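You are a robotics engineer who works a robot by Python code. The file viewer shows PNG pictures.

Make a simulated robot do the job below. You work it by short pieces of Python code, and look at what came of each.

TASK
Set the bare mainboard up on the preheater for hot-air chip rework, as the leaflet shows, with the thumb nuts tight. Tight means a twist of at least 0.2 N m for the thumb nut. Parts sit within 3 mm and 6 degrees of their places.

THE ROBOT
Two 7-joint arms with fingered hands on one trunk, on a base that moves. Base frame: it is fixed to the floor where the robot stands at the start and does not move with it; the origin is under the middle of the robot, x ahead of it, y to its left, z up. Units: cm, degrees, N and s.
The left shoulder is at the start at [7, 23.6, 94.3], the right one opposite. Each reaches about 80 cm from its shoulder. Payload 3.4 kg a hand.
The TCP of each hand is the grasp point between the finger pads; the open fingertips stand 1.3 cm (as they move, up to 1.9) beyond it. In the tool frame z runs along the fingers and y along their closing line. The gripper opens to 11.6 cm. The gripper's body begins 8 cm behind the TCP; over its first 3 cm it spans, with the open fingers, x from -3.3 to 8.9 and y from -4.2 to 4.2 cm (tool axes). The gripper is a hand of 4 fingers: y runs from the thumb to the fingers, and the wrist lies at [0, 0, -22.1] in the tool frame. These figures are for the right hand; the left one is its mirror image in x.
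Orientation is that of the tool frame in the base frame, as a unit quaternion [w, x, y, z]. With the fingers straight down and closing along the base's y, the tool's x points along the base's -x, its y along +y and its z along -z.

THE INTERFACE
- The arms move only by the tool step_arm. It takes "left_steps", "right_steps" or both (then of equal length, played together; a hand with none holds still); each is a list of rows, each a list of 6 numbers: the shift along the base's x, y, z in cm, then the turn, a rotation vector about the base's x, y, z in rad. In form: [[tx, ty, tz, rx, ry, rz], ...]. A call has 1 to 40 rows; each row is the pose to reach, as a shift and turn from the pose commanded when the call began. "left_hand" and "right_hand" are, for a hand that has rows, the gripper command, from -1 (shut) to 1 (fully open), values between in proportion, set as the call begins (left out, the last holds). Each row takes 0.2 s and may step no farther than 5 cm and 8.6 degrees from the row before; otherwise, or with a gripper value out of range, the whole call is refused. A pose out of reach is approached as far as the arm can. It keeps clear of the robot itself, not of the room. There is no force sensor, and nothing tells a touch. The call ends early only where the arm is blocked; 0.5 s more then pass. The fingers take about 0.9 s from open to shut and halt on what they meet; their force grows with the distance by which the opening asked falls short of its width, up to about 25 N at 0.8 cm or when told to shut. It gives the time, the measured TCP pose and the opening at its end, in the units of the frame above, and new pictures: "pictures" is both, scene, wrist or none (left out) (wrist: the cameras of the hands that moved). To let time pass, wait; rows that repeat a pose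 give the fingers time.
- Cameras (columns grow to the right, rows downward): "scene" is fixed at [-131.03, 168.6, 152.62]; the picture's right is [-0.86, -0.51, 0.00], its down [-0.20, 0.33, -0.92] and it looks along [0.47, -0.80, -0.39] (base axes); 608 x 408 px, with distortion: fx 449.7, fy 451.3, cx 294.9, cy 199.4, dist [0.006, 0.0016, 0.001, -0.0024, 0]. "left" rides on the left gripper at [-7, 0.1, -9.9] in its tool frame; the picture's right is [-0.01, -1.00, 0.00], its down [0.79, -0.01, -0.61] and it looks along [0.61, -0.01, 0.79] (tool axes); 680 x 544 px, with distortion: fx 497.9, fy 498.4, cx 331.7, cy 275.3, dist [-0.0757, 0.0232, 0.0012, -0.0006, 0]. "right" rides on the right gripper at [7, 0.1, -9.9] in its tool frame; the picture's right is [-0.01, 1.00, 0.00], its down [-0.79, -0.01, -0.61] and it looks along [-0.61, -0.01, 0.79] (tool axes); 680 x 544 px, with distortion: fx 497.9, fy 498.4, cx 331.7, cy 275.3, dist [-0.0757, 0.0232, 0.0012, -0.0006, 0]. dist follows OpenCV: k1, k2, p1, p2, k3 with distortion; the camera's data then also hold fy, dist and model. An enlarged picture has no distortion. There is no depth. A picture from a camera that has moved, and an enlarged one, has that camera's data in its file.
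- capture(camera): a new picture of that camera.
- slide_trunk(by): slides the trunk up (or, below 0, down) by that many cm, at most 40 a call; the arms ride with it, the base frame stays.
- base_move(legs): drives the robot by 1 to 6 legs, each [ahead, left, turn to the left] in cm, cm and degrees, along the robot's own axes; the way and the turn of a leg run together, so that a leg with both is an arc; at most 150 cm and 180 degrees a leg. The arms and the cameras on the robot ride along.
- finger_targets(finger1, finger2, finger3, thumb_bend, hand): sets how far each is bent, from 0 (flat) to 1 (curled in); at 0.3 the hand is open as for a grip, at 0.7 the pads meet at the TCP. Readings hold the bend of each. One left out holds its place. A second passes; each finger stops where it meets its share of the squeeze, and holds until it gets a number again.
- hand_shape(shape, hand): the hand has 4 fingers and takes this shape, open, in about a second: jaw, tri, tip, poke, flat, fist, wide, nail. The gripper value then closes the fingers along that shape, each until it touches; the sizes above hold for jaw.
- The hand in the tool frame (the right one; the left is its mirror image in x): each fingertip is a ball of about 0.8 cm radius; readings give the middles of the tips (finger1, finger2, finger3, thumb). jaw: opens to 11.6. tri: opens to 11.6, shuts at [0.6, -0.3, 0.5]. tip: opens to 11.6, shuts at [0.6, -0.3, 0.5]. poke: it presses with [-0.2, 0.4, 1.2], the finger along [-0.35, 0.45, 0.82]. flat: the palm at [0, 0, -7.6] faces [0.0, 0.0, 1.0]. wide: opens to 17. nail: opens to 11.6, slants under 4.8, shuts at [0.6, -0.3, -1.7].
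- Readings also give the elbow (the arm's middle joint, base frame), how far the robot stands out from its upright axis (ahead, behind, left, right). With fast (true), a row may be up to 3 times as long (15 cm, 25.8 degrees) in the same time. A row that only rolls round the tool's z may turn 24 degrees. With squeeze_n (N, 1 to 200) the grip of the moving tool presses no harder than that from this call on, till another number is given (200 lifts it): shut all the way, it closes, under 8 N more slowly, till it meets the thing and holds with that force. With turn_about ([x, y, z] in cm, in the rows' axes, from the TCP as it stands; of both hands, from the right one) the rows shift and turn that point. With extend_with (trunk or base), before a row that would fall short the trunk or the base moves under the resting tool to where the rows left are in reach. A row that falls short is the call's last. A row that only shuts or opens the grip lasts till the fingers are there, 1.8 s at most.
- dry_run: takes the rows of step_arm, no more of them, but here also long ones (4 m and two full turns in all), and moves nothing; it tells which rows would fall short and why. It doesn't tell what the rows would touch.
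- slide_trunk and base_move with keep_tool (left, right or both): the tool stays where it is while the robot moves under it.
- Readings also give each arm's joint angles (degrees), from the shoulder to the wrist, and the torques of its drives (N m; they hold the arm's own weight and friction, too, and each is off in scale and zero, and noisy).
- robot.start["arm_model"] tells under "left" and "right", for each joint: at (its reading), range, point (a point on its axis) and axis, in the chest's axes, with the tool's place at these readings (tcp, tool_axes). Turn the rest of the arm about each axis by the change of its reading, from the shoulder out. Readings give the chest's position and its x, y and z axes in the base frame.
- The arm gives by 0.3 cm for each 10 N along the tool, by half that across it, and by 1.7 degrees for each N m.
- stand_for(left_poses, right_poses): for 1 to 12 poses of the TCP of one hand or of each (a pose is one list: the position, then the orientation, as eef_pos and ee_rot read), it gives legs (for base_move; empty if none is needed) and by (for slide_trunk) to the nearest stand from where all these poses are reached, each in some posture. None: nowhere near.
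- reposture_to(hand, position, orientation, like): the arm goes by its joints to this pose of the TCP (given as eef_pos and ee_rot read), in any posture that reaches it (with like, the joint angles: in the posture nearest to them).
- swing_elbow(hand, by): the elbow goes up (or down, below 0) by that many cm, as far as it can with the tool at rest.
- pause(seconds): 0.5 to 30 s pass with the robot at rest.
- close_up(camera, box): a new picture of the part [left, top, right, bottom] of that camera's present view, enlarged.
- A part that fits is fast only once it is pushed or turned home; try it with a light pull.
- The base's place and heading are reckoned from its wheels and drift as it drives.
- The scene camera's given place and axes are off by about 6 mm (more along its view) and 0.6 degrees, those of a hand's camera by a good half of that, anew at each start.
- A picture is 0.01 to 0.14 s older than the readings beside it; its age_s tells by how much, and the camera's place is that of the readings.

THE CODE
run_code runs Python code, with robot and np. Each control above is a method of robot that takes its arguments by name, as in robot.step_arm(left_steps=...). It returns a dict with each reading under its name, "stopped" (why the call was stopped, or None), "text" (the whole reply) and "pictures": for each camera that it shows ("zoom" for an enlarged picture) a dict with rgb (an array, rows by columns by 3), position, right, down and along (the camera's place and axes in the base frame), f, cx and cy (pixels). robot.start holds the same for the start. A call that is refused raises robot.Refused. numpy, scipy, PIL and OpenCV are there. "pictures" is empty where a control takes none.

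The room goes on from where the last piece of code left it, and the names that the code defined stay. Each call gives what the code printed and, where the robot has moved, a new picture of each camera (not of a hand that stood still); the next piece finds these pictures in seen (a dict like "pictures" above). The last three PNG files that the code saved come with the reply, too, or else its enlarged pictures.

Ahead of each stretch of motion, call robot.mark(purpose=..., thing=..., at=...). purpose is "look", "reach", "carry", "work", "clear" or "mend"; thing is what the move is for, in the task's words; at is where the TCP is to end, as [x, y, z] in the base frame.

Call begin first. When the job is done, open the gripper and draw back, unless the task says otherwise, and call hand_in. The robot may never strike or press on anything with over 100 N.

Request:
begin()

```text
The code runs in /workdir/runs/start0.
clock: 0.0
left_eef_pos: [40.17, 21.53, 112.83]
left_ee_rot: [0.0, 0.0, 1.0, 0.0]
left_gripper_width: 11.58
left_shape: jaw
left_bend: [0.3, 0.3, 0.3, 0.3]
left_fingertips: [[-1.9, 6.58, 0.51], [1.89, 6.65, 0.54], [1.85, -6.59, 0.51], [-1.99, -6.56, 0.45]]
left_joint angles: [167.3, 17.9, -144.8, 62.2, -24.2, 115.2, -67.7]
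left_joint torques: [7.22, -1.49, 2.37, -4.27, -0.01, -0.03, 0.02]
left_elbow: [15.03, 30.72, 119.81]
right_eef_pos: [41.72, -17.1, 113.02]
right_ee_rot: [0.0, 0.001, 1.0, 0.002]
right_gripper_width: 11.61
right_shape: jaw
right_bend: [0.3, 0.3, 0.3, 0.3]
right_fingertips: [[1.91, 6.51, 0.51], [-1.9, 6.6, 0.52], [-1.96, -6.6, 0.48], [1.94, -6.62, 0.53]]
right_joint angles: [163.8, 9.4, -146.7, 54.8, 161.8, -115.1, -67.1]
right_joint torques: [8.69, 0.24, 1.82, -3.39, -0.02, 0.05, 0.06]
right_elbow: [17.04, -26.67, 119.89]
trunk travel left (down, up): [-45.0, 49.0]
robot x, y, heading: [-0.35, 0.14, -0.0]
stands out: [49.7, 26.3, 37.8, 33.7]
chest position: [0.3, 0.15, 94.39]
chest axes: [[1.0, 0.0, -0.0021], [0.0, 1.0, -0.0002], [0.0021, 0.0002, 1.0]]
at 0 s; pictures: scene, right, left
```

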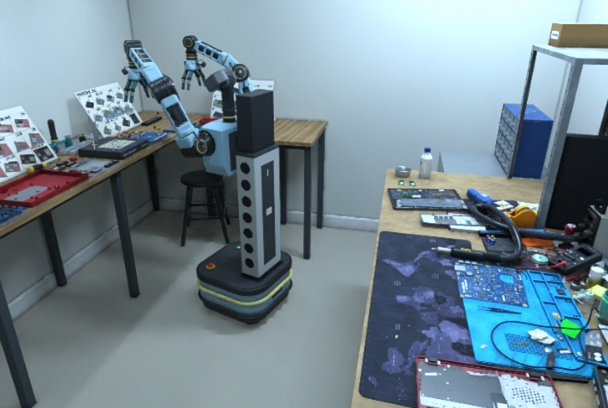

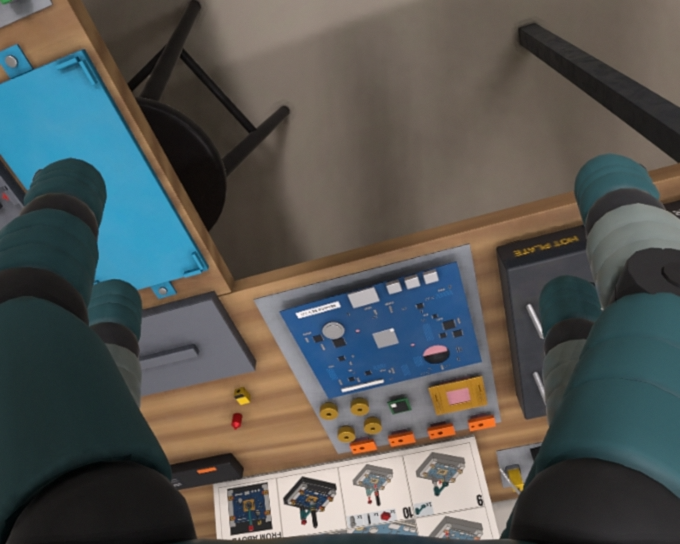

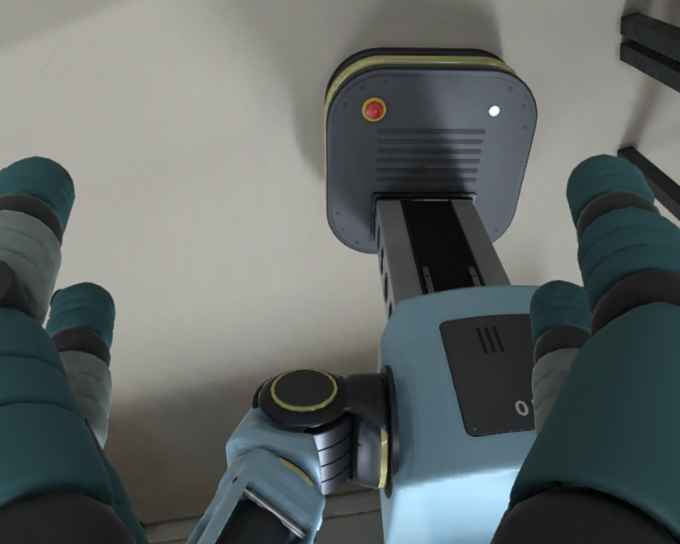

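```python
import json
print(robot.start.keys())
for k,v in robot.start['pictures'].items():
    print(k,{a:(b if a!='rgb' else b.shape) for a,b in v.items()})
print(robot.start['arm_model'])
from PIL import Image
def save(p,name,rot=0):
    im=Image.fromarray(p['rgb'])
    if rot: im=im.rotate(rot,expand=True)
    im.save(name)
r=robot.close_up(camera='scene',box=[0,70,200,220]); save(r['pictures']['zoom'],'a.png')
print(r['text'])
r=robot.close_up(camera='right',box=[200,400,520,544]); save(r['pictures']['zoom'],'b.png',180)
r=robot.close_up(camera='right',box=[250,230,530,470]); save(r['pictures']['zoom'],'c.png',180)
```

```text
dict_keys(['stopped', 'text', 'clock', 'left_eef_pos', 'left_ee_rot', 'left_gripper_width', 'left_shape', 'left_bend', 'left_fingertips', 'left_joint angles', 'left_joint torques', 'left_elbow', 'right_eef_pos', 'right_ee_rot', 'right_gripper_width', 'right_shape', 'right_bend', 'right_fingertips', 'right_joint angles', 'right_joint torques', 'right_elbow', 'trunk travel left (down, up)', 'robot x, y, heading', 'stands out', 'chest position', 'chest axes', 'pictures', 'arm_model'])
scene {'position': array([-131.03,  168.6 ,  152.62]), 'right': array([-0.8622, -0.5066,  0.    ]), 'down': array([-0.1952,  0.3321, -0.9228]), 'along': array([ 0.4675, -0.7956, -0.3852]), 'f': 449.7, 'cx': 294.9, 'cy': 199.4, 'fy': 451.3, 'dist': array([ 0.006 ,  0.0016,  0.001 , -0.0024,  0.    ]), 'model': 'radial', 'age_s': 0.085, 'rgb': (408, 608, 3)}
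right {'position': array([ 34.67, -16.94, 122.85]), 'right': array([0.0125, 0.9999, 0.0017]), 'down': array([ 0.7942, -0.011 ,  0.6076]), 'along': array([ 0.6076, -0.0063, -0.7943]), 'f': 497.9, 'cx': 331.7, 'cy': 275.3, 'fy': 498.4, 'dist': array([-0.0757,  0.0232,  0.0012, -0.0006,  0.    ]), 'model': 'radial', 'age_s': 0.04, 'rgb': (544, 680, 3)}
left {'position': array([ 47.19,  21.68, 122.66]), 'right': array([ 1.12e-02, -1.00e+00, -4.00e-04]), 'down': array([-0.7948, -0.009 ,  0.6068]), 'along': array([-0.6068, -0.0065, -0.7948]), 'f': 497.9, 'cx': 331.7, 'cy': 275.3, 'fy': 498.4, 'dist': array([-0.0757,  0.0232,  0.0012, -0.0006,  0.    ]), 'model': 'radial', 'age_s': 0.031, 'rgb': (544, 680, 3)}
{'left': {'at': [167.35, 17.87, -144.82, 62.24, -24.23, 115.16, -67.72], 'range': [[-66.0, 170.0], [-23.0, 147.0], [-147.0, 147.0], [2.0, 144.0], [-164.0, 164.0], [-115.0, 115.0], [-172.0, 172.0]], 'point': [[6.8, 16.9, 0.03], [6.8, 23.59, 0.03], [8.5, 26.11, 7.65], [14.85, 30.4, 25.43], [22.38, 28.59, 31.95], [39.64, 21.52, 40.79], [39.66, 21.52, 35.29]], 'axis': [[0.0, -1.0, -0.0002], [-0.9762, 0.0, 0.217], [-0.2065, -0.3066, -0.9292], [0.508, 0.778, -0.3696], [-0.8362, 0.3425, -0.4284], [0.3784, 0.9256, 0.0013], [-0.0038, 0.0001, 1.0]], 'slides': [False, False, False, False, False, False, False], 'tcp': [39.72, 21.52, 18.65], 'tool_axes': [[-1.0, -0.0008, -0.0038], [-0.0008, 1.0, -0.0001], [0.0038, -0.0001, -1.0]]}, 'right': {'at': [163.84, 9.37, -146.65, 54.81, 161.81, -115.14, -67.1], 'range': [[-66.0, 170.0], [-23.0, 147.0], [-147.0, 147.0], [2.0, 144.0], [-164.0, 164.0], [-115.0, 115.0], [-172.0, 172.0]], 'point': [[6.8, -16.94, 0.02], [6.8, -23.63, 0.02], [9.04, -24.96, 7.8], [16.64, -26.53, 25.54], [24.0, -24.42, 32.15], [41.2, -17.21, 40.99], [41.22, -17.19, 35.49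]], 'axis': [[0.0, -1.0, -0.0002], [0.961, 0.0001, -0.2764], [0.2727, -0.163, 0.9482], [-0.4907, 0.8242, 0.2828], [0.8335, 0.3494, 0.4281], [0.3869, -0.9221, -0.0007], [0.003, 0.0021, -1.0]], 'slides': [False, False, False, False, False, False, False], 'tcp': [41.27, -17.16, 18.85], 'tool_axes': [[-1.0, 0.0024, -0.003], [0.0024, 1.0, 0.0021], [0.003, 0.0021, -1.0]]}}
2.74 times; it has an f, cx and cy of its own
at 0 s; pictures: a.png, b.png, c.png
```

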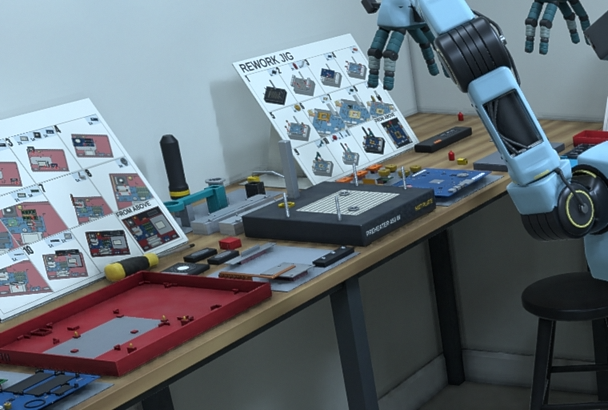

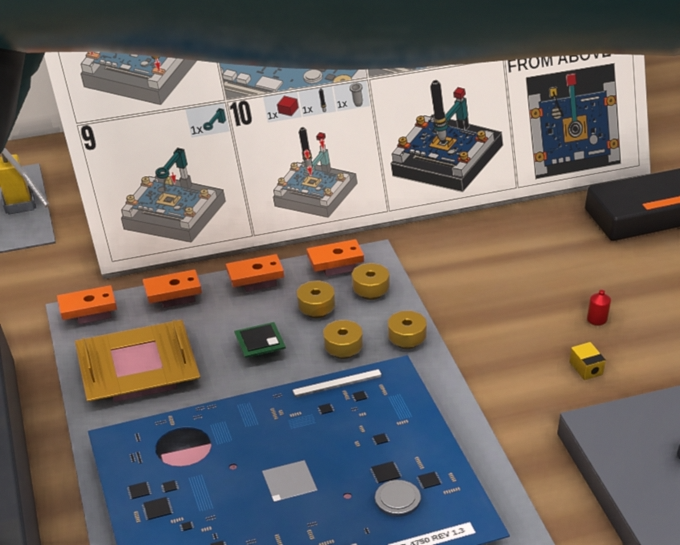

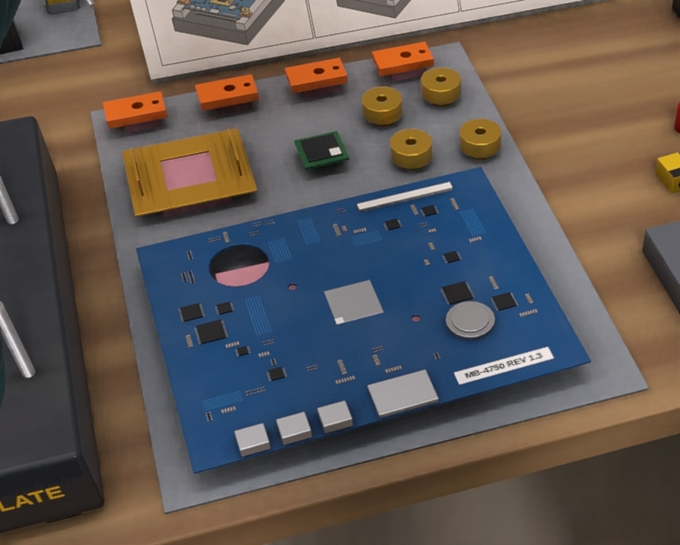

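```python
r=robot.close_up(camera='scene',box=[70,75,150,135]); save(r['pictures']['zoom'],'a.png')
r=robot.close_up(camera='scene',box=[45,110,145,180]); save(r['pictures']['zoom'],'b.png')
r=robot.close_up(camera='right',box=[220,450,400,544]); save(r['pictures']['zoom'],'c.png',180)
```

```text
at 0 s; pictures: a.png, b.png, c.png
```

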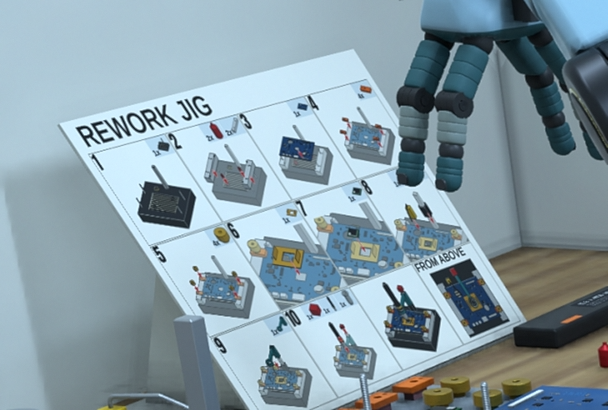

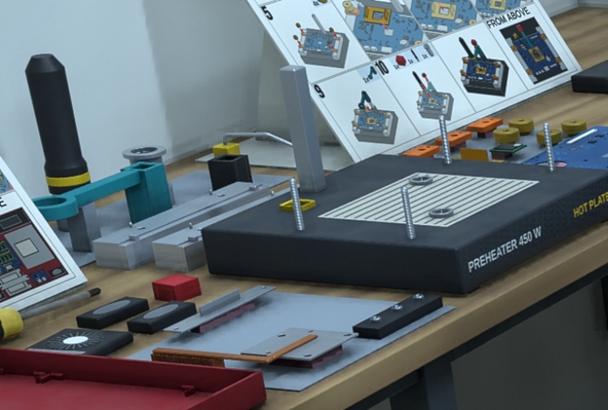

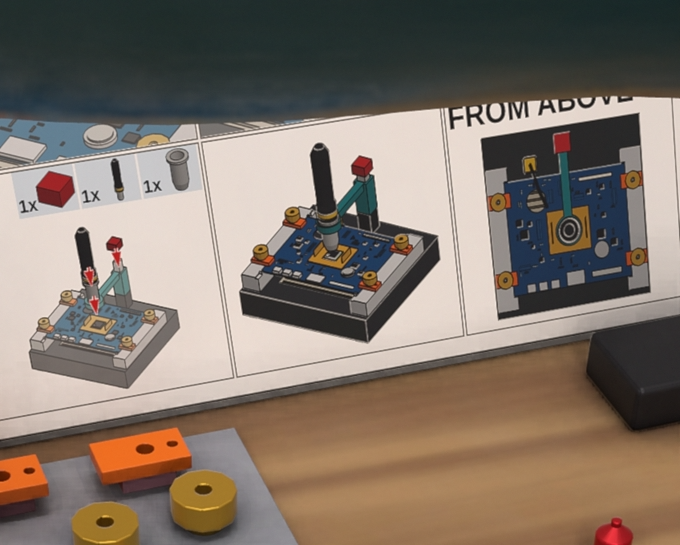

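```python
import cv2
from scipy.spatial.transform import Rotation as Rot
def ray(p,u,v):
    K=np.array([[p['f'],0,p['cx']],[0,p.get('fy',p['f']),p['cy']],[0,0,1]])
    d=p.get('dist',None)
    if d is None: d=np.zeros(5)
    xy=cv2.undistortPoints(np.array([[[u,v]]],float),K,np.array(d,float))[0,0]
    r=xy[0]*np.array(p['right'])+xy[1]*np.array(p['down'])+np.array(p['along'])
    return np.array(p['position'],float),r/np.linalg.norm(r)
def onz(p,u,v,z):
    o,d=ray(p,u,v); return o+d*(z-o[2])/d[2]
def proj(p,X):
    X=np.atleast_2d(np.array(X,float))-p['position']
    c=np.stack([X@p['right'],X@p['down'],X@p['along']],1)
    K=np.array([[p['f'],0,p['cx']],[0,p.get('fy',p['f']),p['cy']],[0,0,1]])
    d=p.get('dist',None)
    if d is None: d=np.zeros(5)
    return cv2.projectPoints(c,np.zeros(3),np.zeros(3),K,np.array(d,float))[0][:,0]
def tri(obs):
    A=np.zeros((3,3));b=np.zeros(3);rs=[]
    for p,u,v in obs:
        o,d=ray(p,u,v);M=np.eye(3)-np.outer(d,d);A+=M;b+=M@o;rs.append((o,M))
    X=np.linalg.solve(A,b)
    return X,[float(np.linalg.norm(M@(X-o))) for o,M in rs]
np.set_printoptions(precision=2,suppress=True,linewidth=160)
def zoom(cam,box,name=None,rot=0):
    p=robot.close_up(camera=cam,box=[int(b) for b in box])['pictures']['zoom']
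    if name: save(p,name,rot)
    return p
S0=robot.start['pictures']
zs1=zoom('scene',[45,110,145,180]); 
zs2=zoom('scene',[100,110,200,177],'a.png')
zr1=zoom('right',[430,200,680,544],'b.png')
zr2=zoom('right',[250,230,530,470],'c.png')
print({a:(b if a!='rgb' else b.shape) for a,b in zs2.items()})
print({a:(b if a!='rgb' else b.shape) for a,b in zr1.items()})
```

```text
{'position': array([-131.03,  168.6 ,  152.62]), 'right': array([-0.86, -0.51,  0.  ]), 'down': array([-0.2 ,  0.33, -0.92]), 'along': array([ 0.47, -0.8 , -0.39]), 'f': 2751.0, 'cx': 1187.3, 'cy': 545.4, 'age_s': 0.085, 'rgb': (410, 608, 3)}
{'position': array([ 34.67, -16.94, 122.85]), 'right': array([0.01, 1.  , 0.  ]), 'down': array([ 0.79, -0.01,  0.61]), 'along': array([ 0.61, -0.01, -0.79]), 'f': 754.9, 'cx': 120.7, 'cy': 118.7, 'age_s': 0.04, 'rgb': (545, 680, 3)}
at 0 s; pictures: a.png, b.png, c.png
```

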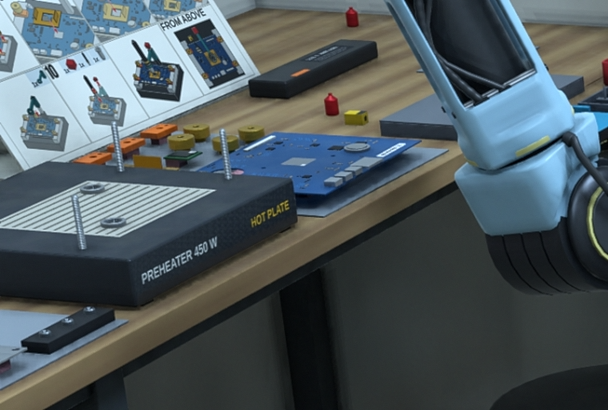

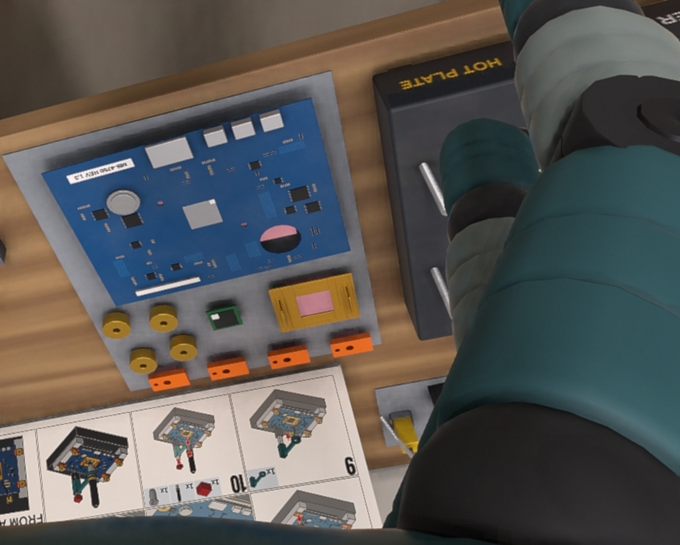

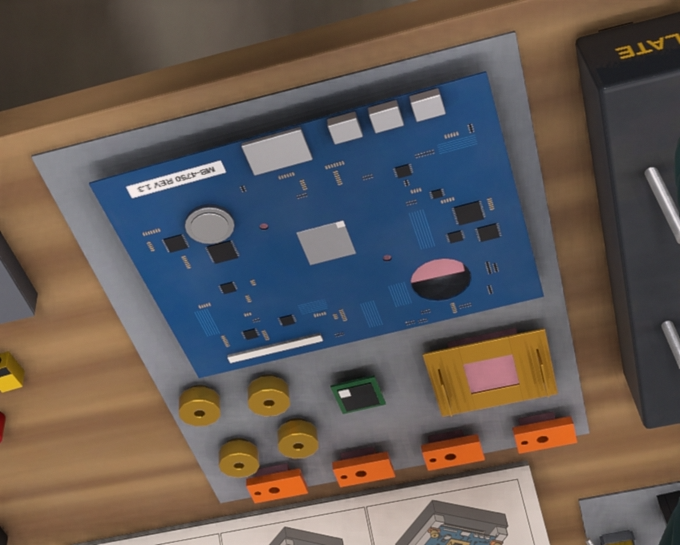

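```python
print('board FR',tri([(zs2,420,140),(zr2,90,182)]))
print('mat FR',tri([(zs2,448,149),(zr2,32,156)]))
print('mat FL',tri([(zs2,325,217),(zr2,514,32)]))
print('board FL',tri([(zs2,326,195),(zr2,485,72)]))
print('stud front right top',tri([(zs2,222,130),(zr1,447,213)]))
print('stud back right top',tri([(zs2,113,122),(zr1,452,318)]))
print('red',tri([(zs2,331,95),(S0['right'],236.5,426)]))
```

```text
board FR (array([ 68.68, -22.43,  84.81]), [0.35012085708933793, 0.3501208570893374])
mat FR (array([ 68.07, -25.27,  83.43]), [0.2037028487571653, 0.20370284875719932])
mat FL (array([62.22, -3.52, 82.5 ]), [0.34350347056328395, 0.34350347056326674])
board FL (array([63.27, -4.94, 84.08]), [0.3872583664074071, 0.3872583664074155])
stud front right top (array([67.15,  2.45, 91.03]), [0.6992259463561822, 0.6992259463562194])
stud back right top (array([77.72,  5.59, 90.85]), [0.9508995002187257, 0.950899500218715])
red (array([ 87.75, -29.26,  85.37]), [0.6305929811178558, 0.6305929811178508])
at 0 s; pictures: none, as the robot has not moved
```

```python
import time
th=np.radians(15);U=np.array([np.cos(th),np.sin(th)]);V=np.array([-np.sin(th),np.cos(th)])
def uv(X): return np.array([X[:2]@U,X[:2]@V,X[2]])
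R0=S0['right'];SC=S0['scene'];L0=S0['left']
for n,X in [('leg foot R',onz(R0,520,45,0)),('leg foot R',onz(R0,523,25,0)),('leg foot S',onz(SC,134,297,0)),('leg2 foot S',onz(SC,62,285,0)),('leg3',onz(SC,157,211,0)),('leg4',onz(SC,22,405,0)),
  ('stool foot',onz(R0,286,110,0)),('stool foot',onz(R0,196,5,0)),('edge',onz(R0,232,291,82.8)),('edge',onz(R0,560,208,82.8)),('side table edge',onz(R0,80,30,82.8)),
  ('red2',onz(zs2,352,26,82.8)),('red1',onz(zs2,331,115,82.8)),('preheater FL',onz(zs2,139,307,82.8)),('preheater FR',onz(zs2,297,225,82.8)),('preheater BL',onz(zs1,208,274,82.8)),
  ('rail1',onz(zs1,128,270,82.8)),('rail2',onz(zs1,187,272,82.8)),('redcap',onz(zs1,178,301,82.8)),('wand',onz(zs1,70,235,82.8)),('probe',onz(zs1,230,195,82.8)),('leaflet BR',onz(zs2,260,76,82.8)),('leaflet BL',onz(zs1,355,163,82.8)),
  ('base corner',onz(L0,330,70,22)),('base corner',onz(L0,535,90,22)),('base front',onz(L0,430,50,15))]:
    print(n,X,uv(X))
zoom('scene',[0,100,260,330],'a.png');
zoom('scene',[40,115,110,165],'b.png');
zoom('scene',[130,100,200,150],'c.png');
```

```text
leg foot R [61.34 27.07  0.  ] [66.25 10.27  0.  ]
leg foot R [56.95 26.91  0.  ] [61.98 11.25  0.  ]
leg foot S [60.43 26.53  0.  ] [65.24  9.98  0.  ]
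leg2 foot S [107.68  39.69   0.  ] [114.28  10.47   0.  ]
leg3 [140.08 -67.43   0.  ] [ 117.86 -101.39    0.  ]
leg4 [ 39.78 103.65   0.  ] [65.25 89.83  0.  ]
stool foot [ 76.57 -28.66   0.  ] [ 66.54 -47.5    0.  ]
stool foot [ 52.12 -47.28   0.  ] [ 38.11 -59.16   0.  ]
edge [ 67.21 -27.65  82.8 ] [ 57.77 -44.11  82.8 ]
edge [57.68  4.15 82.8 ] [ 56.79 -10.92  82.8 ]
side table edge [ 41.76 -35.92  82.8 ] [ 31.04 -45.51  82.8 ]
red2 [122.52 -64.54  82.8 ] [101.64 -94.06  82.8 ]
red1 [ 91.17 -31.41  82.8 ] [ 79.93 -53.93  82.8 ]
preheater FL [54.93 24.19 82.8 ] [59.32  9.14 82.8 ]
preheater FR [62.36  0.08 82.8 ] [ 60.26 -16.06  82.8 ]
preheater BL [79.32 31.79 82.8 ] [84.84 10.17 82.8 ]
rail1 [86.51 34.63 82.8 ] [92.52 11.06 82.8 ]
rail2 [81.45 32.35 82.8 ] [87.05 10.17 82.8 ]
redcap [74.65 38.05 82.8 ] [81.95 17.43 82.8 ]
wand [101.11  30.53  82.8 ] [105.56   3.32  82.8 ]
probe [100.38  14.22  82.8 ] [100.64 -12.25  82.8 ]
leaflet BR [111.6  -40.33  82.8 ] [ 97.36 -67.84  82.8 ]
leaflet BL [100.01   0.06  82.8 ] [ 96.62 -25.83  82.8 ]
base corner [20.8  21.74 22.  ] [25.72 15.61 22.  ]
base corner [ 17.83 -19.65  22.  ] [ 12.14 -23.59  22.  ]
base front [23.34  1.27 15.  ] [22.88 -4.82 15.  ]
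at 0 s; pictures: a.png, b.png, c.png
```

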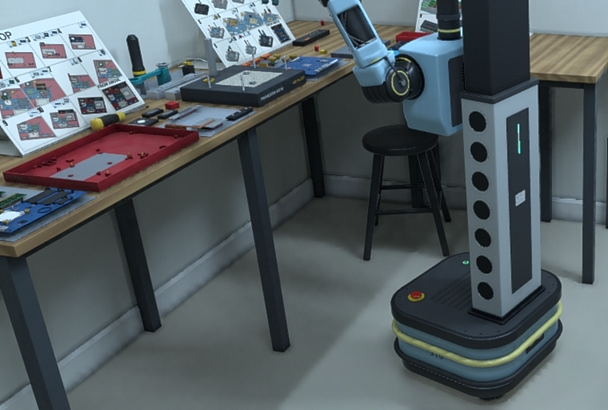

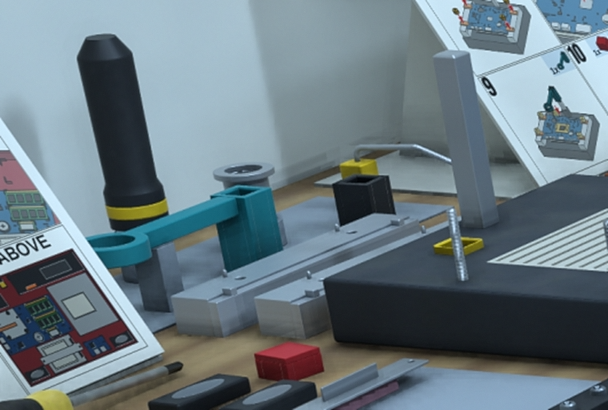

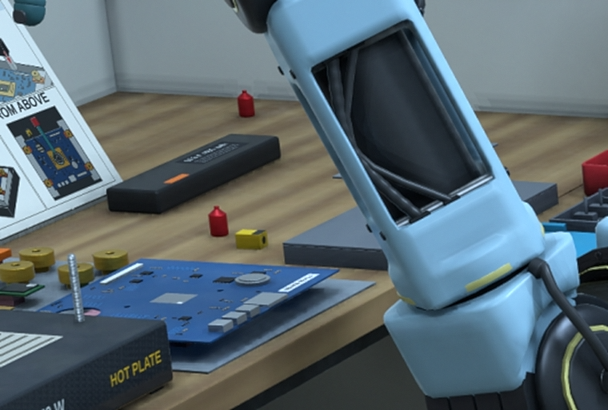

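```python
AM=robot.start['arm_model']
def fk(hand,q):
    m=AM[hand];Rm=np.eye(3);t=np.zeros(3);pts=[]
    for i in range(7):
        a=np.array(m['axis'][i]);a=a/np.linalg.norm(a);p=np.array(m['point'][i])
        pts.append(Rm@p+t)
        Ri=Rot.from_rotvec(a*np.radians(q[i]-m['at'][i])).as_matrix()
        t=t+Rm@(p-Ri@p);Rm=Rm@Ri
    return Rm@np.array(m['tcp'])+t,Rm@np.array(m['tool_axes']).T,np.array(pts)
from scipy.optimize import least_squares
def ik(hand,P,Rm,q0,w=0.002,qn=None):
    m=AM[hand];lo,hi=np.array(m['range']).T
    qn=q0 if qn is None else qn
    def f(q):
        p,r,_=fk(hand,q)
        return np.r_[p-P,30*Rot.from_matrix(r@Rm.T).as_rotvec(),w*(q-qn)]
    s=least_squares(f,np.clip(q0,lo+1.1,hi-1.1),bounds=(lo+1,hi-1))
    return s.x,np.linalg.norm(s.fun[:6])
def q2R(q): return Rot.from_quat([q[1],q[2],q[3],q[0]]).as_matrix()
def R2q(Rm):
    q=Rot.from_matrix(Rm).as_quat();return [float(q[3]),float(q[0]),float(q[1]),float(q[2])]
def Rz(d): return Rot.from_euler('z',d,degrees=True).as_matrix()
def Ry(d): return Rot.from_euler('y',d,degrees=True).as_matrix()
def Rx(d): return Rot.from_euler('x',d,degrees=True).as_matrix()
DOWN={'right':q2R([0,0,1,0]),'left':q2R([0,1,0,0])}
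def ori(hand,yaw,pitch=0,roll=0):
    # yaw: heading of the camera's view; pitch>0: fingers lean forward
    return Rz(yaw)@Ry(-pitch)@Rx(roll)@DOWN[hand]
print(ori('right',0,30),ori('left',0,30))
for hand in ['right','left']:
    s=-1 if hand=='right' else 1
    q=np.array(AM[hand]['at'])
    for dz in [10,0,-10,-20,-30,-40]:
        for P in [[40,s*10,dz],[55,s*10,dz]]:
            for nm,q0 in [('cur',q),('low',np.array([40,40,0,80,0,-60*1,0])),('low2',np.array([40,40,0,80,0,60*1,0]))]:
                x,e=ik(hand,np.array(P),ori(hand,0),q0)
                if e<0.2: print(hand,P,nm,x.round(0),fk(hand,x)[2][3].round(0))
```

```text
[[-0.87  0.    0.5 ]
 [ 0.    1.    0.  ]
 [-0.5   0.   -0.87]] [[ 0.87  0.    0.5 ]
 [ 0.   -1.    0.  ]
 [ 0.5   0.   -0.87]]
right [40, -10, 10] cur [ 166.   11. -140.   79.  163.  -97.  -54.] [ 15. -27.  26.]
right [40, -10, 10] low [ 134.   25.  -91.   79.  128. -114.  -28.] [ 25. -33.  18.]
right [40, -10, 0] cur [ 167.   11. -145.   98.  163.  -78.  -53.] [ 15. -27.  26.]
right [40, -10, 0] low [ 109.   31.  -72.   98.  112. -114.  -16.] [ 30. -36.   9.]
right [55, -10, 0] cur [ 137.   -0. -146.   50.  158.  -92.  -65.] [ 27. -22.  18.]
right [55, -10, 0] low [ 109.   11.  -78.   50.   95. -114.  -48.] [ 32. -26.  10.]
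right [55, -10, 0] low2 [109.  11. -78.  50. -85. 114. 132.] [ 32. -26.  10.]
right [40, -10, -10] cur [ 159.   12. -146.  110.  156.  -61.  -48.] [ 19. -28.  25.]
right [40, -10, -10] low [  86.   33.  -63.  110.   95. -114.  -13.] [ 31. -36.  -0.]
right [40, -10, -10] low2 [-49. 146.  67. 110. -58.  82. 156.] [ 26. -37.  15.]
right [55, -10, -10] cur [ 133.    4. -146.   66.  153.  -76.  -60.] [ 28. -24.  17.]
right [55, -10, -10] low [  88.   16.  -62.   66.   76. -114.  -43.] [ 34. -29.   0.]
right [55, -10, -10] low2 [ 94.  18. -73.  66. -93. 108. 138.] [ 34. -30.   3.]
right [40, -10, -20] cur [ 145.   12. -146.  115.  141.  -47.  -37.] [ 24. -28.  21.]
right [40, -10, -20] low [  63.   32.  -58.  115.   76. -114.  -17.] [ 29. -36. -10.]
right [40, -10, -20] low2 [  65.   33.  -60.  115. -103.  112.  164.] [ 29. -36.  -9.]
right [55, -10, -20] cur [ 124.    5. -146.   72.  146.  -63.  -56.] [ 31. -24.  14.]
right [55, -10, -20] low [  67.   13.  -48.   72.   55. -114.  -47.] [ 33. -28.  -9.]
right [55, -10, -20] low2 [  81.   20.  -71.   72. -103.  102.  139.] [ 33. -31.  -3.]
right [40, -10, -30] cur [ 127.   12. -146.  113.  120.  -40.  -23.] [ 30. -28.  15.]
right [40, -10, -30] low [  39.   26.  -49.  113.   50. -114.  -29.] [ 24. -34. -19.]
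right [40, -10, -30] low2 [  46.   31.  -57.  113. -123.  108.  156.] [ 26. -36. -16.]
right [55, -10, -30] cur [ 112.    5. -146.   70.  138.  -55.  -53.] [ 33. -24.   8.]
right [55, -10, -30] low [  49.    4.  -33.   69.   29. -110.  -59.] [ 29. -24. -16.]
right [55, -10, -30] low2 [  69.   19.  -71.   69. -112.   94.  136.] [ 32. -30.  -9.]
right [40, -10, -40] cur [ 108.   11. -146.  104.  101.  -36.  -12.] [ 33. -27.   6.]
right [40, -10, -40] low [  24.   22.  -46.  104.   33. -104.  -40.] [ 19. -32. -23.]
right [40, -10, -40] low2 [  32.   28.  -56.  104. -138.   99.  147.] [ 22. -34. -21.]
right [55, -10, -40] cur [  96.    2. -146.   58.  133.  -50.  -53.] [ 34. -23.   0.]
right [55, -10, -40] low [ 43.   1. -33.  58.  23. -96. -63.] [ 27. -23. -18.]
right [55, -10, -40] low2 [  61.   15.  -74.   58. -117.   82.  132.] [ 31. -28. -12.]
left [40, 10, 10] cur [ 169.    7. -146.   79.  -12.   96.  122.] [14. 25. 26.]
left [40, 10, 10] low [ 134.   26.  -91.   79.  128. -114.  -28.] [25. 33. 18.]
left [40, 10, 0] cur [ 167.   11. -146.   98.  -16.   77.  126.] [15. 27. 26.]
left [40, 10, 0] low [ 109.   31.  -72.   98.  112. -114.  -16.] [30. 36.  9.]
left [55, 10, 0] cur [ 137.   -0. -146.   50.  -22.   92.  115.] [27. 22. 18.]
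left [55, 10, 0] low [ 109.   11.  -78.   50.   95. -114.  -48.] [32. 26. 10.]
left [55, 10, 0] low2 [109.  11. -78.  50. -85. 114. 132.] [32. 26. 10.]
left [40, 10, -10] cur [ 159.   12. -146.  110.  -24.   61.  132.] [19. 28. 25.]
left [40, 10, -10] low [  86.   33.  -63.  110.   95. -114.  -13.] [31. 36. -0.]
left [40, 10, -10] low2 [-48. 146.  66. 110. -57.  81. 156.] [26. 37. 15.]
left [55, 10, -10] cur [ 133.    4. -146.   66.  -27.   76.  120.] [28. 24. 17.]
left [55, 10, -10] low [  88.   16.  -62.   66.   76. -114.  -43.] [34. 29.  0.]
left [55, 10, -10] low2 [ 94.  18. -73.  66. -94. 108. 138.] [33. 30.  3.]
left [40, 10, -20] cur [ 145.   12. -146.  115.  -39.   47.  143.] [24. 28. 21.]
left [40, 10, -20] low [  63.   32.  -58.  115.   76. -114.  -17.] [ 29.  36. -10.]
left [40, 10, -20] low2 [  65.   33.  -60.  115. -103.  112.  164.] [29. 36. -9.]
left [55, 10, -20] cur [ 124.    5. -146.   72.  -34.   63.  124.] [31. 24. 14.]
left [55, 10, -20] low [  67.   13.  -48.   72.   55. -114.  -47.] [33. 28. -9.]
left [55, 10, -20] low2 [  81.   20.  -71.   72. -103.  102.  139.] [33. 31. -3.]
left [40, 10, -30] cur [ 127.   12. -146.  113.  -60.   40.  157.] [30. 28. 15.]
left [40, 10, -30] low [  39.   27.  -49.  113.   50. -114.  -29.] [ 24.  34. -19.]
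left [40, 10, -30] low2 [  46.   31.  -57.  113. -123.  108.  155.] [ 26.  36. -16.]
left [55, 10, -30] cur [ 112.    5. -146.   70.  -42.   55.  127.] [33. 24.  8.]
left [55, 10, -30] low [  49.    4.  -33.   70.   29. -110.  -59.] [ 29.  24. -16.]
left [55, 10, -30] low2 [  69.   19.  -71.   70. -113.   94.  136.] [32. 30. -9.]
left [40, 10, -40] cur [ 108.   11. -146.  104.  -79.   36.  168.] [33. 27.  6.]
left [40, 10, -40] low [  24.   22.  -46.  104.   33. -104.  -40.] [ 19.  32. -23.]
left [40, 10, -40] low2 [  32.   28.  -56.  104. -138.   99.  147.] [ 22.  34. -20.]
left [55, 10, -40] cur [  96.    2. -146.   58.  -47.   50.  127.] [34. 23.  0.]
left [55, 10, -40] low [ 43.   1. -33.  58.  23. -96. -63.] [ 27.  23. -18.]
left [55, 10, -40] low2 [  61.   15.  -74.   58. -117.   82.  132.] [ 31.  28. -12.]
at 0 s; pictures: none, as the robot has not moved
```

```python
ST={'last':robot.start}
CMD={h:(np.array(robot.start[h+'_eef_pos'],float),q2R(robot.start[h+'_ee_rot'])) for h in ['left','right']}
def pose(h):
    r=ST['last'];return np.array(r[h+'_eef_pos'],float),q2R(r[h+'_ee_rot'])
def rv(Rm): return Rot.from_matrix(Rm).as_rotvec()
def path_rows(h,way,vmax=4.0,wmax=7.5,n=None):
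    # way: list of (P,R); evenly timed polyline from the commanded pose
    P0,Rr0=CMD[h];pts=[(P0,Rr0)]+[(np.array(p,float),r) for p,r in way]
    cost=[max(np.linalg.norm(b[0]-a[0])/vmax,np.degrees(np.linalg.norm(rv(b[1]@a[1].T)))/wmax,1e-6) for a,b in zip(pts[:-1],pts[1:])]
    T=np.r_[0,np.cumsum(cost)]
    N=n or max(1,int(np.ceil(T[-1]-1e-6)))
    rows=[]
    for k in range(1,N+1):
        t=T[-1]*k/N;i=min(np.searchsorted(T,t-1e-9)-1,len(cost)-1);i=max(i,0);s=(t-T[i])/cost[i]
        a,b=pts[i],pts[i+1]
        P=a[0]+(b[0]-a[0])*s;Rm=Rot.from_rotvec(rv(b[1]@a[1].T)*s).as_matrix()@a[1]
        rows.append([float(x) for x in np.r_[P-P0,rv(Rm@Rr0.T)]])
    return rows
def brief(r,hs=('left','right')):
    print('t',r['clock'],'stopped',r['stopped'])
    for h in hs:
        P,Rm=np.array(r[h+'_eef_pos']),q2R(r[h+'_ee_rot'])
        print(h,P,'err',P-CMD[h][0],'rot err',np.degrees(rv(Rm@CMD[h][1].T)),'w',r[h+'_gripper_width'],'q',r[h+'_joint angles'])
def go(left=None,right=None,lh=None,rh=None,vmax=4.0,wmax=7.5,dry=False,quiet=False,**kw):
    ways={h:w for h,w in (('left',left),('right',right)) if w is not None}
    n=max(len(path_rows(h,w,vmax,wmax)) for h,w in ways.items())
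    args={h+'_steps':path_rows(h,w,vmax,wmax,n) for h,w in ways.items()}
    if dry:
        r=robot.dry_run(**args);print(n,'rows',r['text']);return r
    if lh is not None: args['left_hand']=lh
    if rh is not None: args['right_hand']=rh
    r=robot.step_arm(**args,**kw);ST['last']=r
    for h,w in ways.items(): CMD[h]=(np.array(w[-1][0],float),w[-1][1])
    if not quiet: brief(r,list(ways))
    if r['stopped']: print('STOPPED',r['text'])
    return r
wl=[([41,21.5,112.8],ori('left',-90,0)),([46,21.5,113],ori('left',-3,12))]
wr=[([48,-17,114],ori('right',-8,25))]
go(left=wl,right=wr,dry=True)
```

```text
24 rows every row is in reach
left fingertips at the last pose, as now bent (base frame): [[43.8, 15.0, 112.1], [47.5, 14.8, 112.9], [48.2, 28.0, 112.9], [44.5, 28.2, 112.1]]
right fingertips at the last pose, as now bent (base frame): [[47.3, -10.3, 112.8], [50.7, -10.8, 114.4], [48.9, -23.8, 114.4], [45.5, -23.4, 112.8]]
at 0 s; pictures: scene
```

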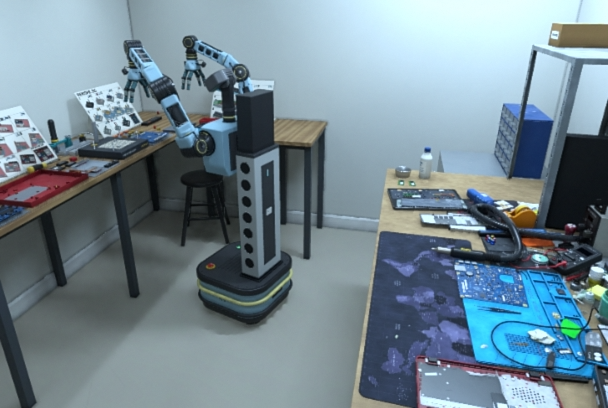

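```python
robot.mark(purpose='look',thing='leaflet and parts',at=[48,-17,114])
r=go(left=wl,right=wr)
R1=robot.capture(camera='right')['pictures']['right'];L1=robot.capture(camera='left')['pictures']['left']
```

```text
t 6.1 stopped None
left [ 46.    21.53 113.04] err [0.   0.03 0.04] rot err [-0.01  0.28 -0.11] w 11.58 q [157.1, 24.2, -125.0, 59.1, -44.0, 109.6, 114.4]
right [ 47.96 -17.06 113.96] err [-0.04 -0.06 -0.04] rot err [-0.02 -0.01  0.13] w 11.61 q [158.2, 22.5, -119.0, 66.7, 126.8, -100.0, -46.5]
at 6 s; pictures: scene, right, left
```

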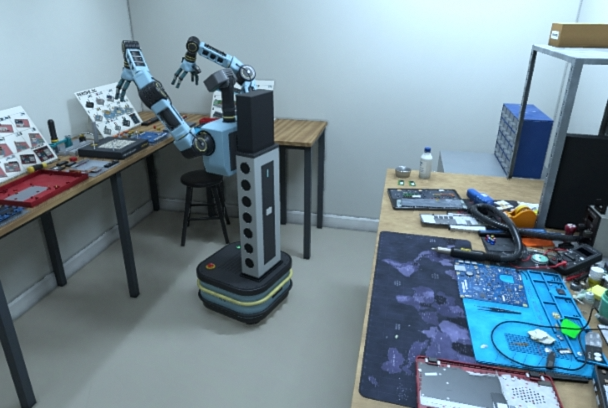

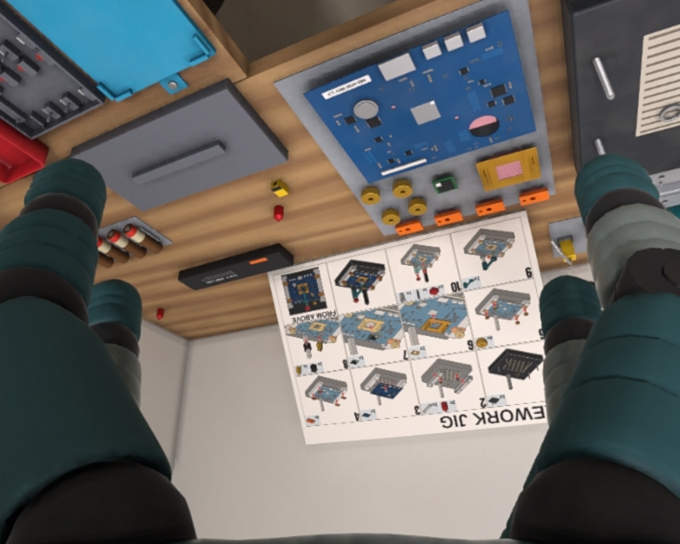

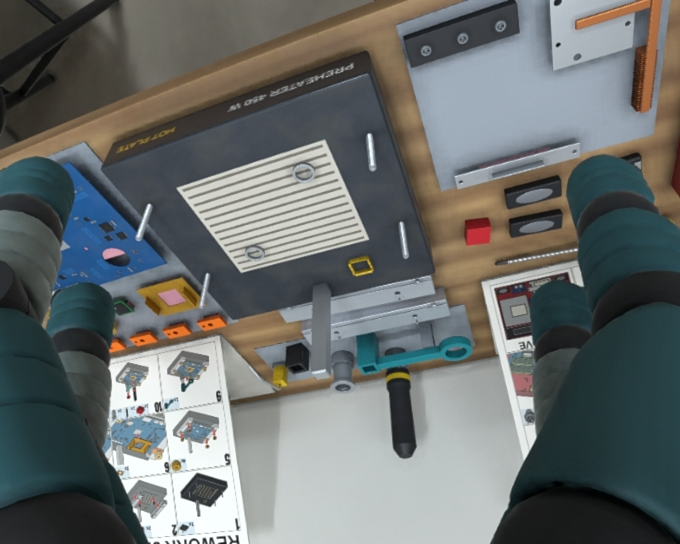

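```python
zoom('right',[410,335,550,425],'a.png',180);
zoom('right',[295,350,425,440],'b.png',180);
zoom('right',[400,270,545,360],'c.png',180);
```

```text
at 6 s; pictures: a.png, b.png, c.png
```

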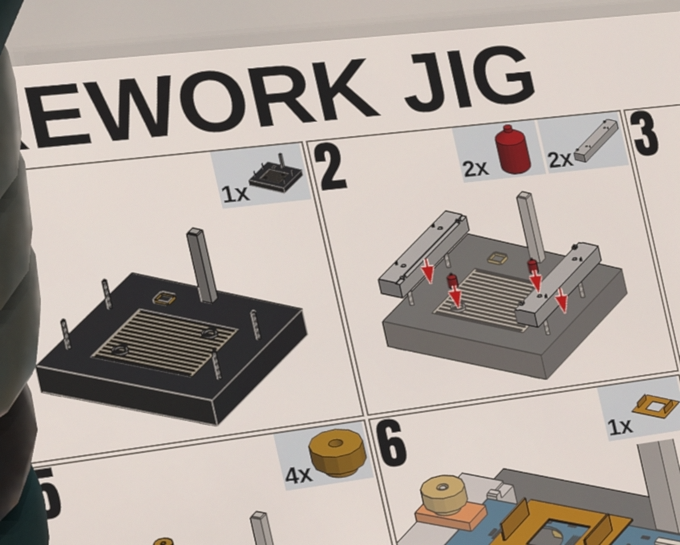

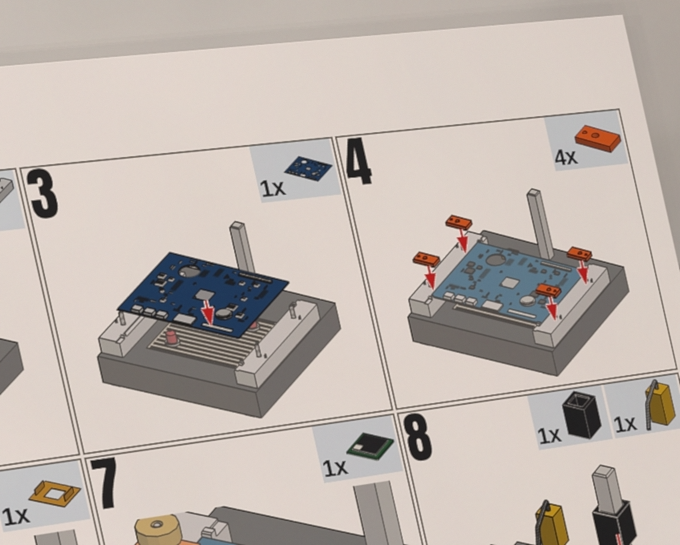

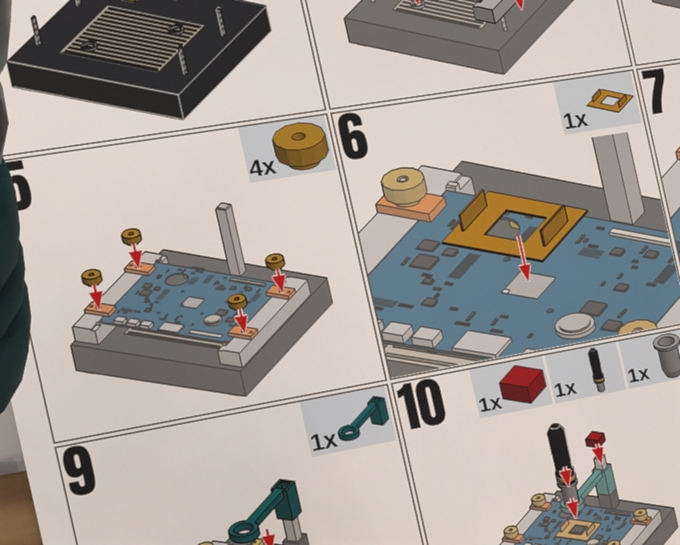

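```python
zoom('right',[280,300,410,385],'a.png',180);
zoom('right',[390,215,535,305],'b.png',180);
zoom('right',[270,245,400,325],'c.png',180);
```

```text
at 6 s; pictures: a.png, b.png, c.png
```

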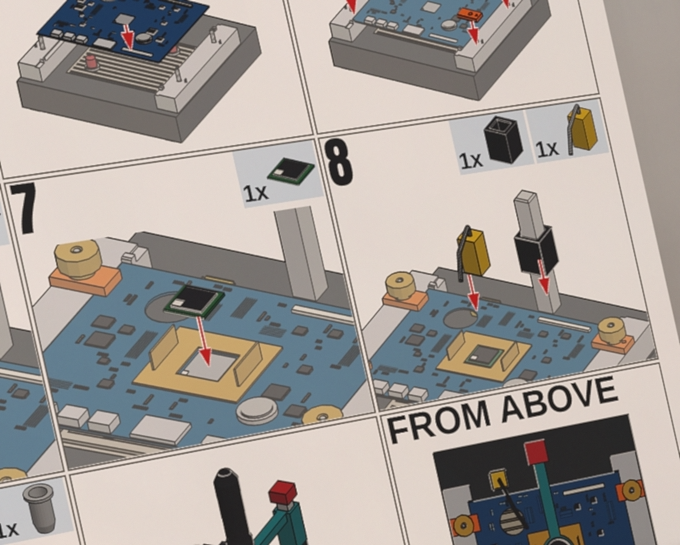

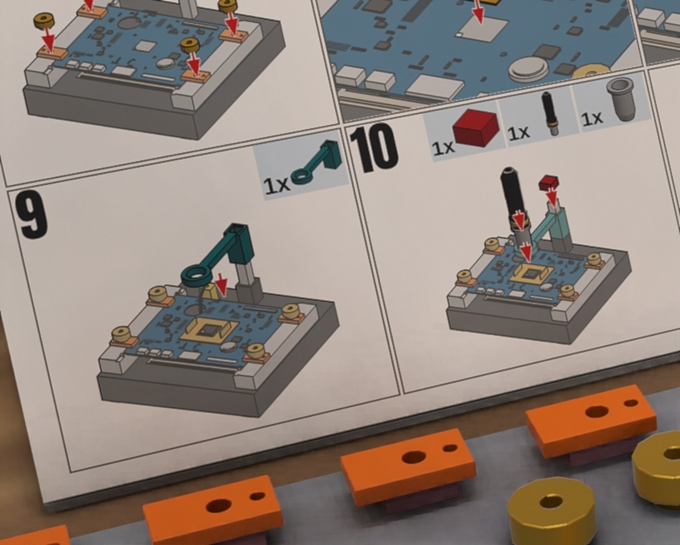

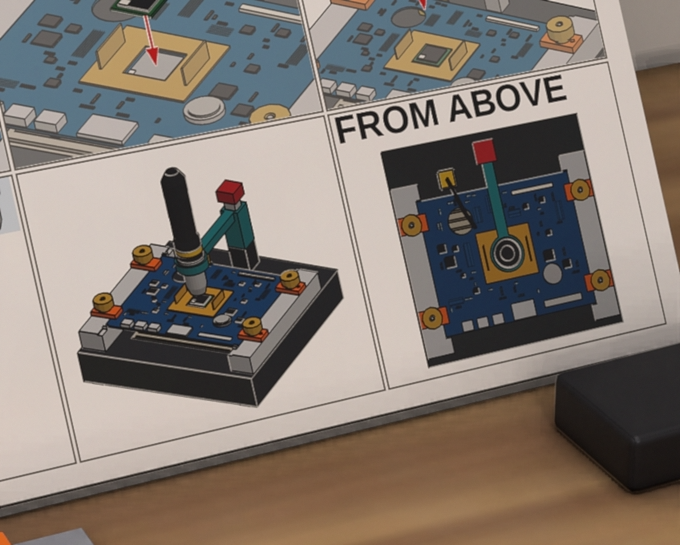

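```python
zl1=zoom('left',[250,240,490,470],'a.png',180);
zl2=zoom('left',[120,100,440,350],'b.png',180);
zr3=zoom('right',[100,160,320,340],'c.png',180);
```

```text
at 6 s; pictures: a.png, b.png, c.png
```

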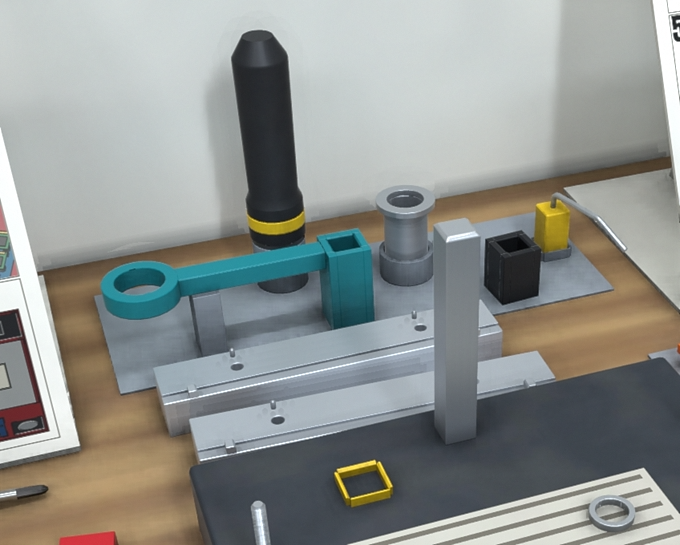

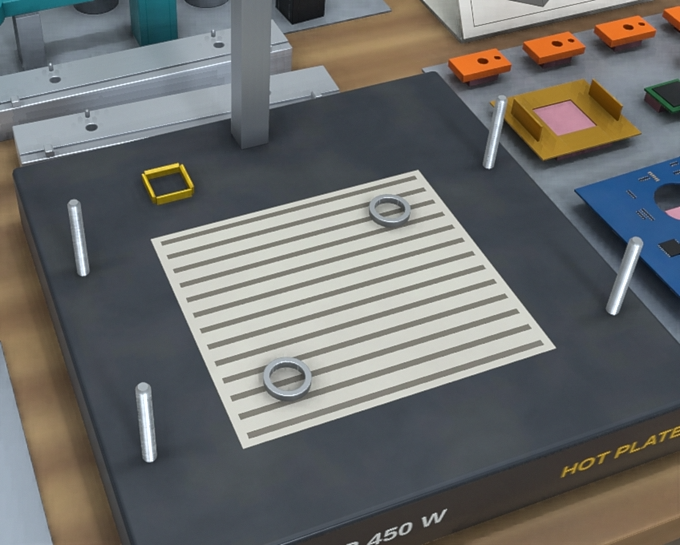

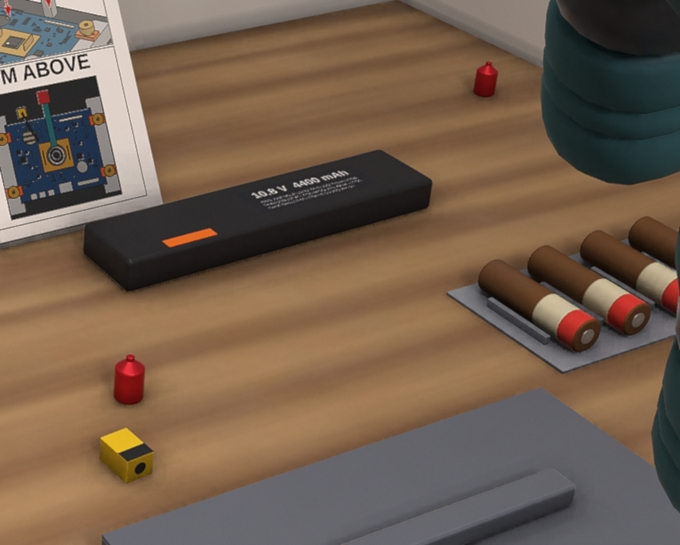

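```python
zl3=zoom('left',[340,265,470,365],'a.png',180);
zl4=zoom('left',[245,295,375,400],'b.png',180);
zr4=zoom('right',[415,345,485,410],'c.png',180);
```

```text
at 6 s; pictures: a.png, b.png, c.png
```

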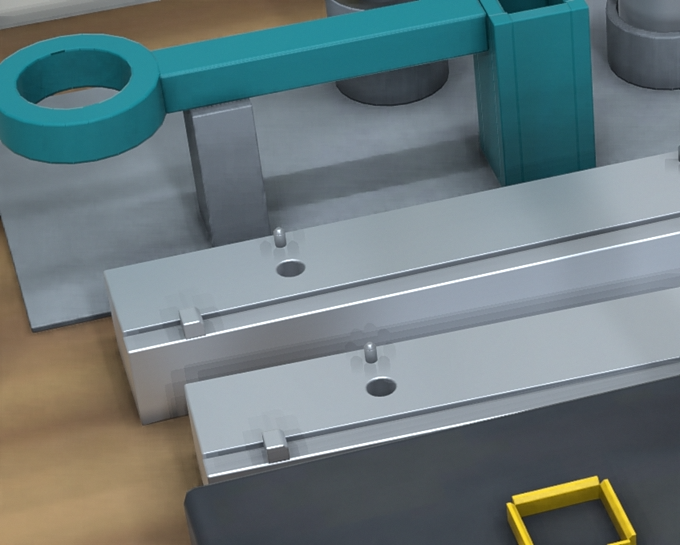

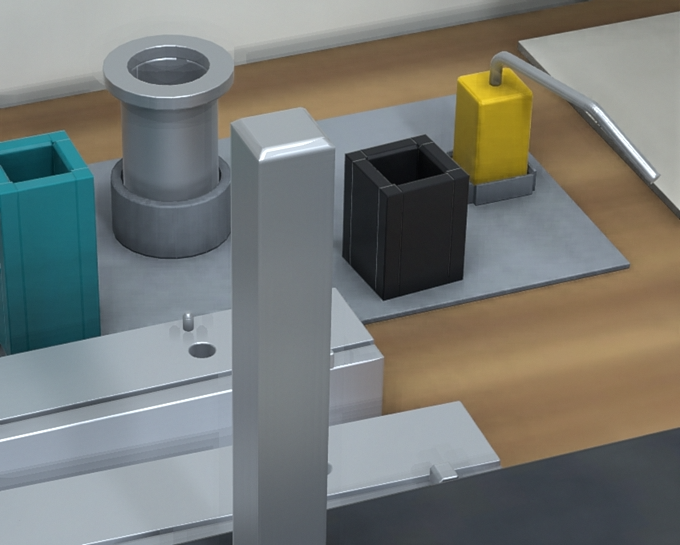

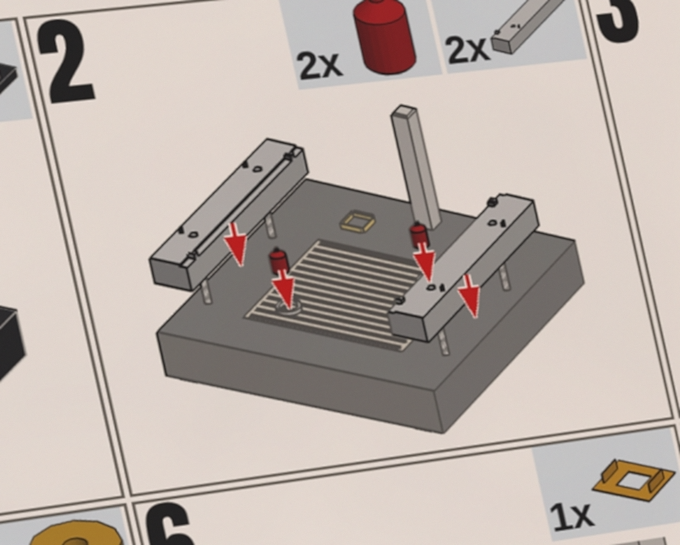

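```python
def flip(p):
    q=dict(p);H,W=p['rgb'].shape[:2]
    q['rgb']=np.ascontiguousarray(p['rgb'][::-1,::-1]);q['right']=-np.array(p['right']);q['down']=-np.array(p['down']);q['cx']=W-1-p['cx'];q['cy']=H-1-p['cy']
    if p.get('dist') is not None:
        d=np.array(p['dist'],float).copy();d[2:4]*=-1;q['dist']=d
    return q
fl1,fl2,fl3,fl4,fr3=map(flip,(zl1,zl2,zl3,zl4,zr3))
def zat(cam,X,half,name=None,base=None):
    # upright enlarged picture around a 3D point; half = half width in px of the plain picture
    b=base if base is not None else robot.capture(camera=cam)['pictures'][cam]
    u,v=proj(b,X)[0];H,W=b['rgb'].shape[:2];hh=half*H/W
    u=min(max(u,half),W-half);v=min(max(v,hh),H-hh)
    p=zoom(cam,[round(u-half),round(v-hh),round(u+half),round(v+hh)])
    if cam!='scene': p=flip(p)
    if name: save(p,name)
    return p
zs3=zoom('scene',[130,100,200,150]);zs4=zoom('scene',[40,115,110,165])
for n,o in [('pin far tip',[(fr3,489,62),(zs3,245,91)]),('pin near tip',[(fr3,130,356),(zs3,217,207)]),
  ('post top',[(fl1,456,228),(zs4,452,53)]),('stud BL',[(fl2,74,203),(zs4,451,209)]),('wand top',[(fl1,257,36),(zs4,102,37)]),('nozzle top',[(fl1,405,199),(zs4,243,171)]),
  ('stud FR',[(fl2,637,240),(zs2,222,130)]),('stud FR',[(fl2,637,240),(R1,597,59)]),('stud BR',[(fl2,502,98),(zs2,113,122)]),('stud FL',[(fl2,143,386),(zs2,75,198)])]:
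    X,e=tri(o);print(n,X,uv(X),np.round(e,2))
zoom('scene',[150,70,340,200],'a.png');
zoom('right',[0,0,300,240],'b.png',180);
zoom('scene',[140,140,340,290],'c.png');
```

```text
pin far tip [114.06 -57.59  86.58] [ 95.27 -85.15  86.58] [0.72 0.72]
pin near tip [ 88.11 -29.41  85.49] [ 77.5  -51.21  85.49] [0.51 0.51]
post top [79.27 19.35 98.27] [81.58 -1.83 98.27] [0.76 0.76]
stud BL [70.55 27.4  91.23] [75.24  8.21 91.23] [0.69 0.69]
wand top [101.5   28.86  98.19] [105.51   1.6   98.19] [1.1 1.1]
nozzle top [101.54  20.92  87.81] [103.49  -6.08  87.81] [0.86 0.86]
stud FR [65.58  4.38 92.17] [ 64.48 -12.75  92.17] [0.03 0.03]
stud FR [67.88  2.14 87.53] [ 66.12 -15.5   87.53] [1.61 1.61]
stud BR [75.44  7.63 92.2 ] [ 74.84 -12.16  92.2 ] [0.35 0.35]
stud FL [60.42 24.13 91.18] [64.61  7.67 91.18] [0.37 0.37]
at 6 s; pictures: a.png, b.png, c.png
```

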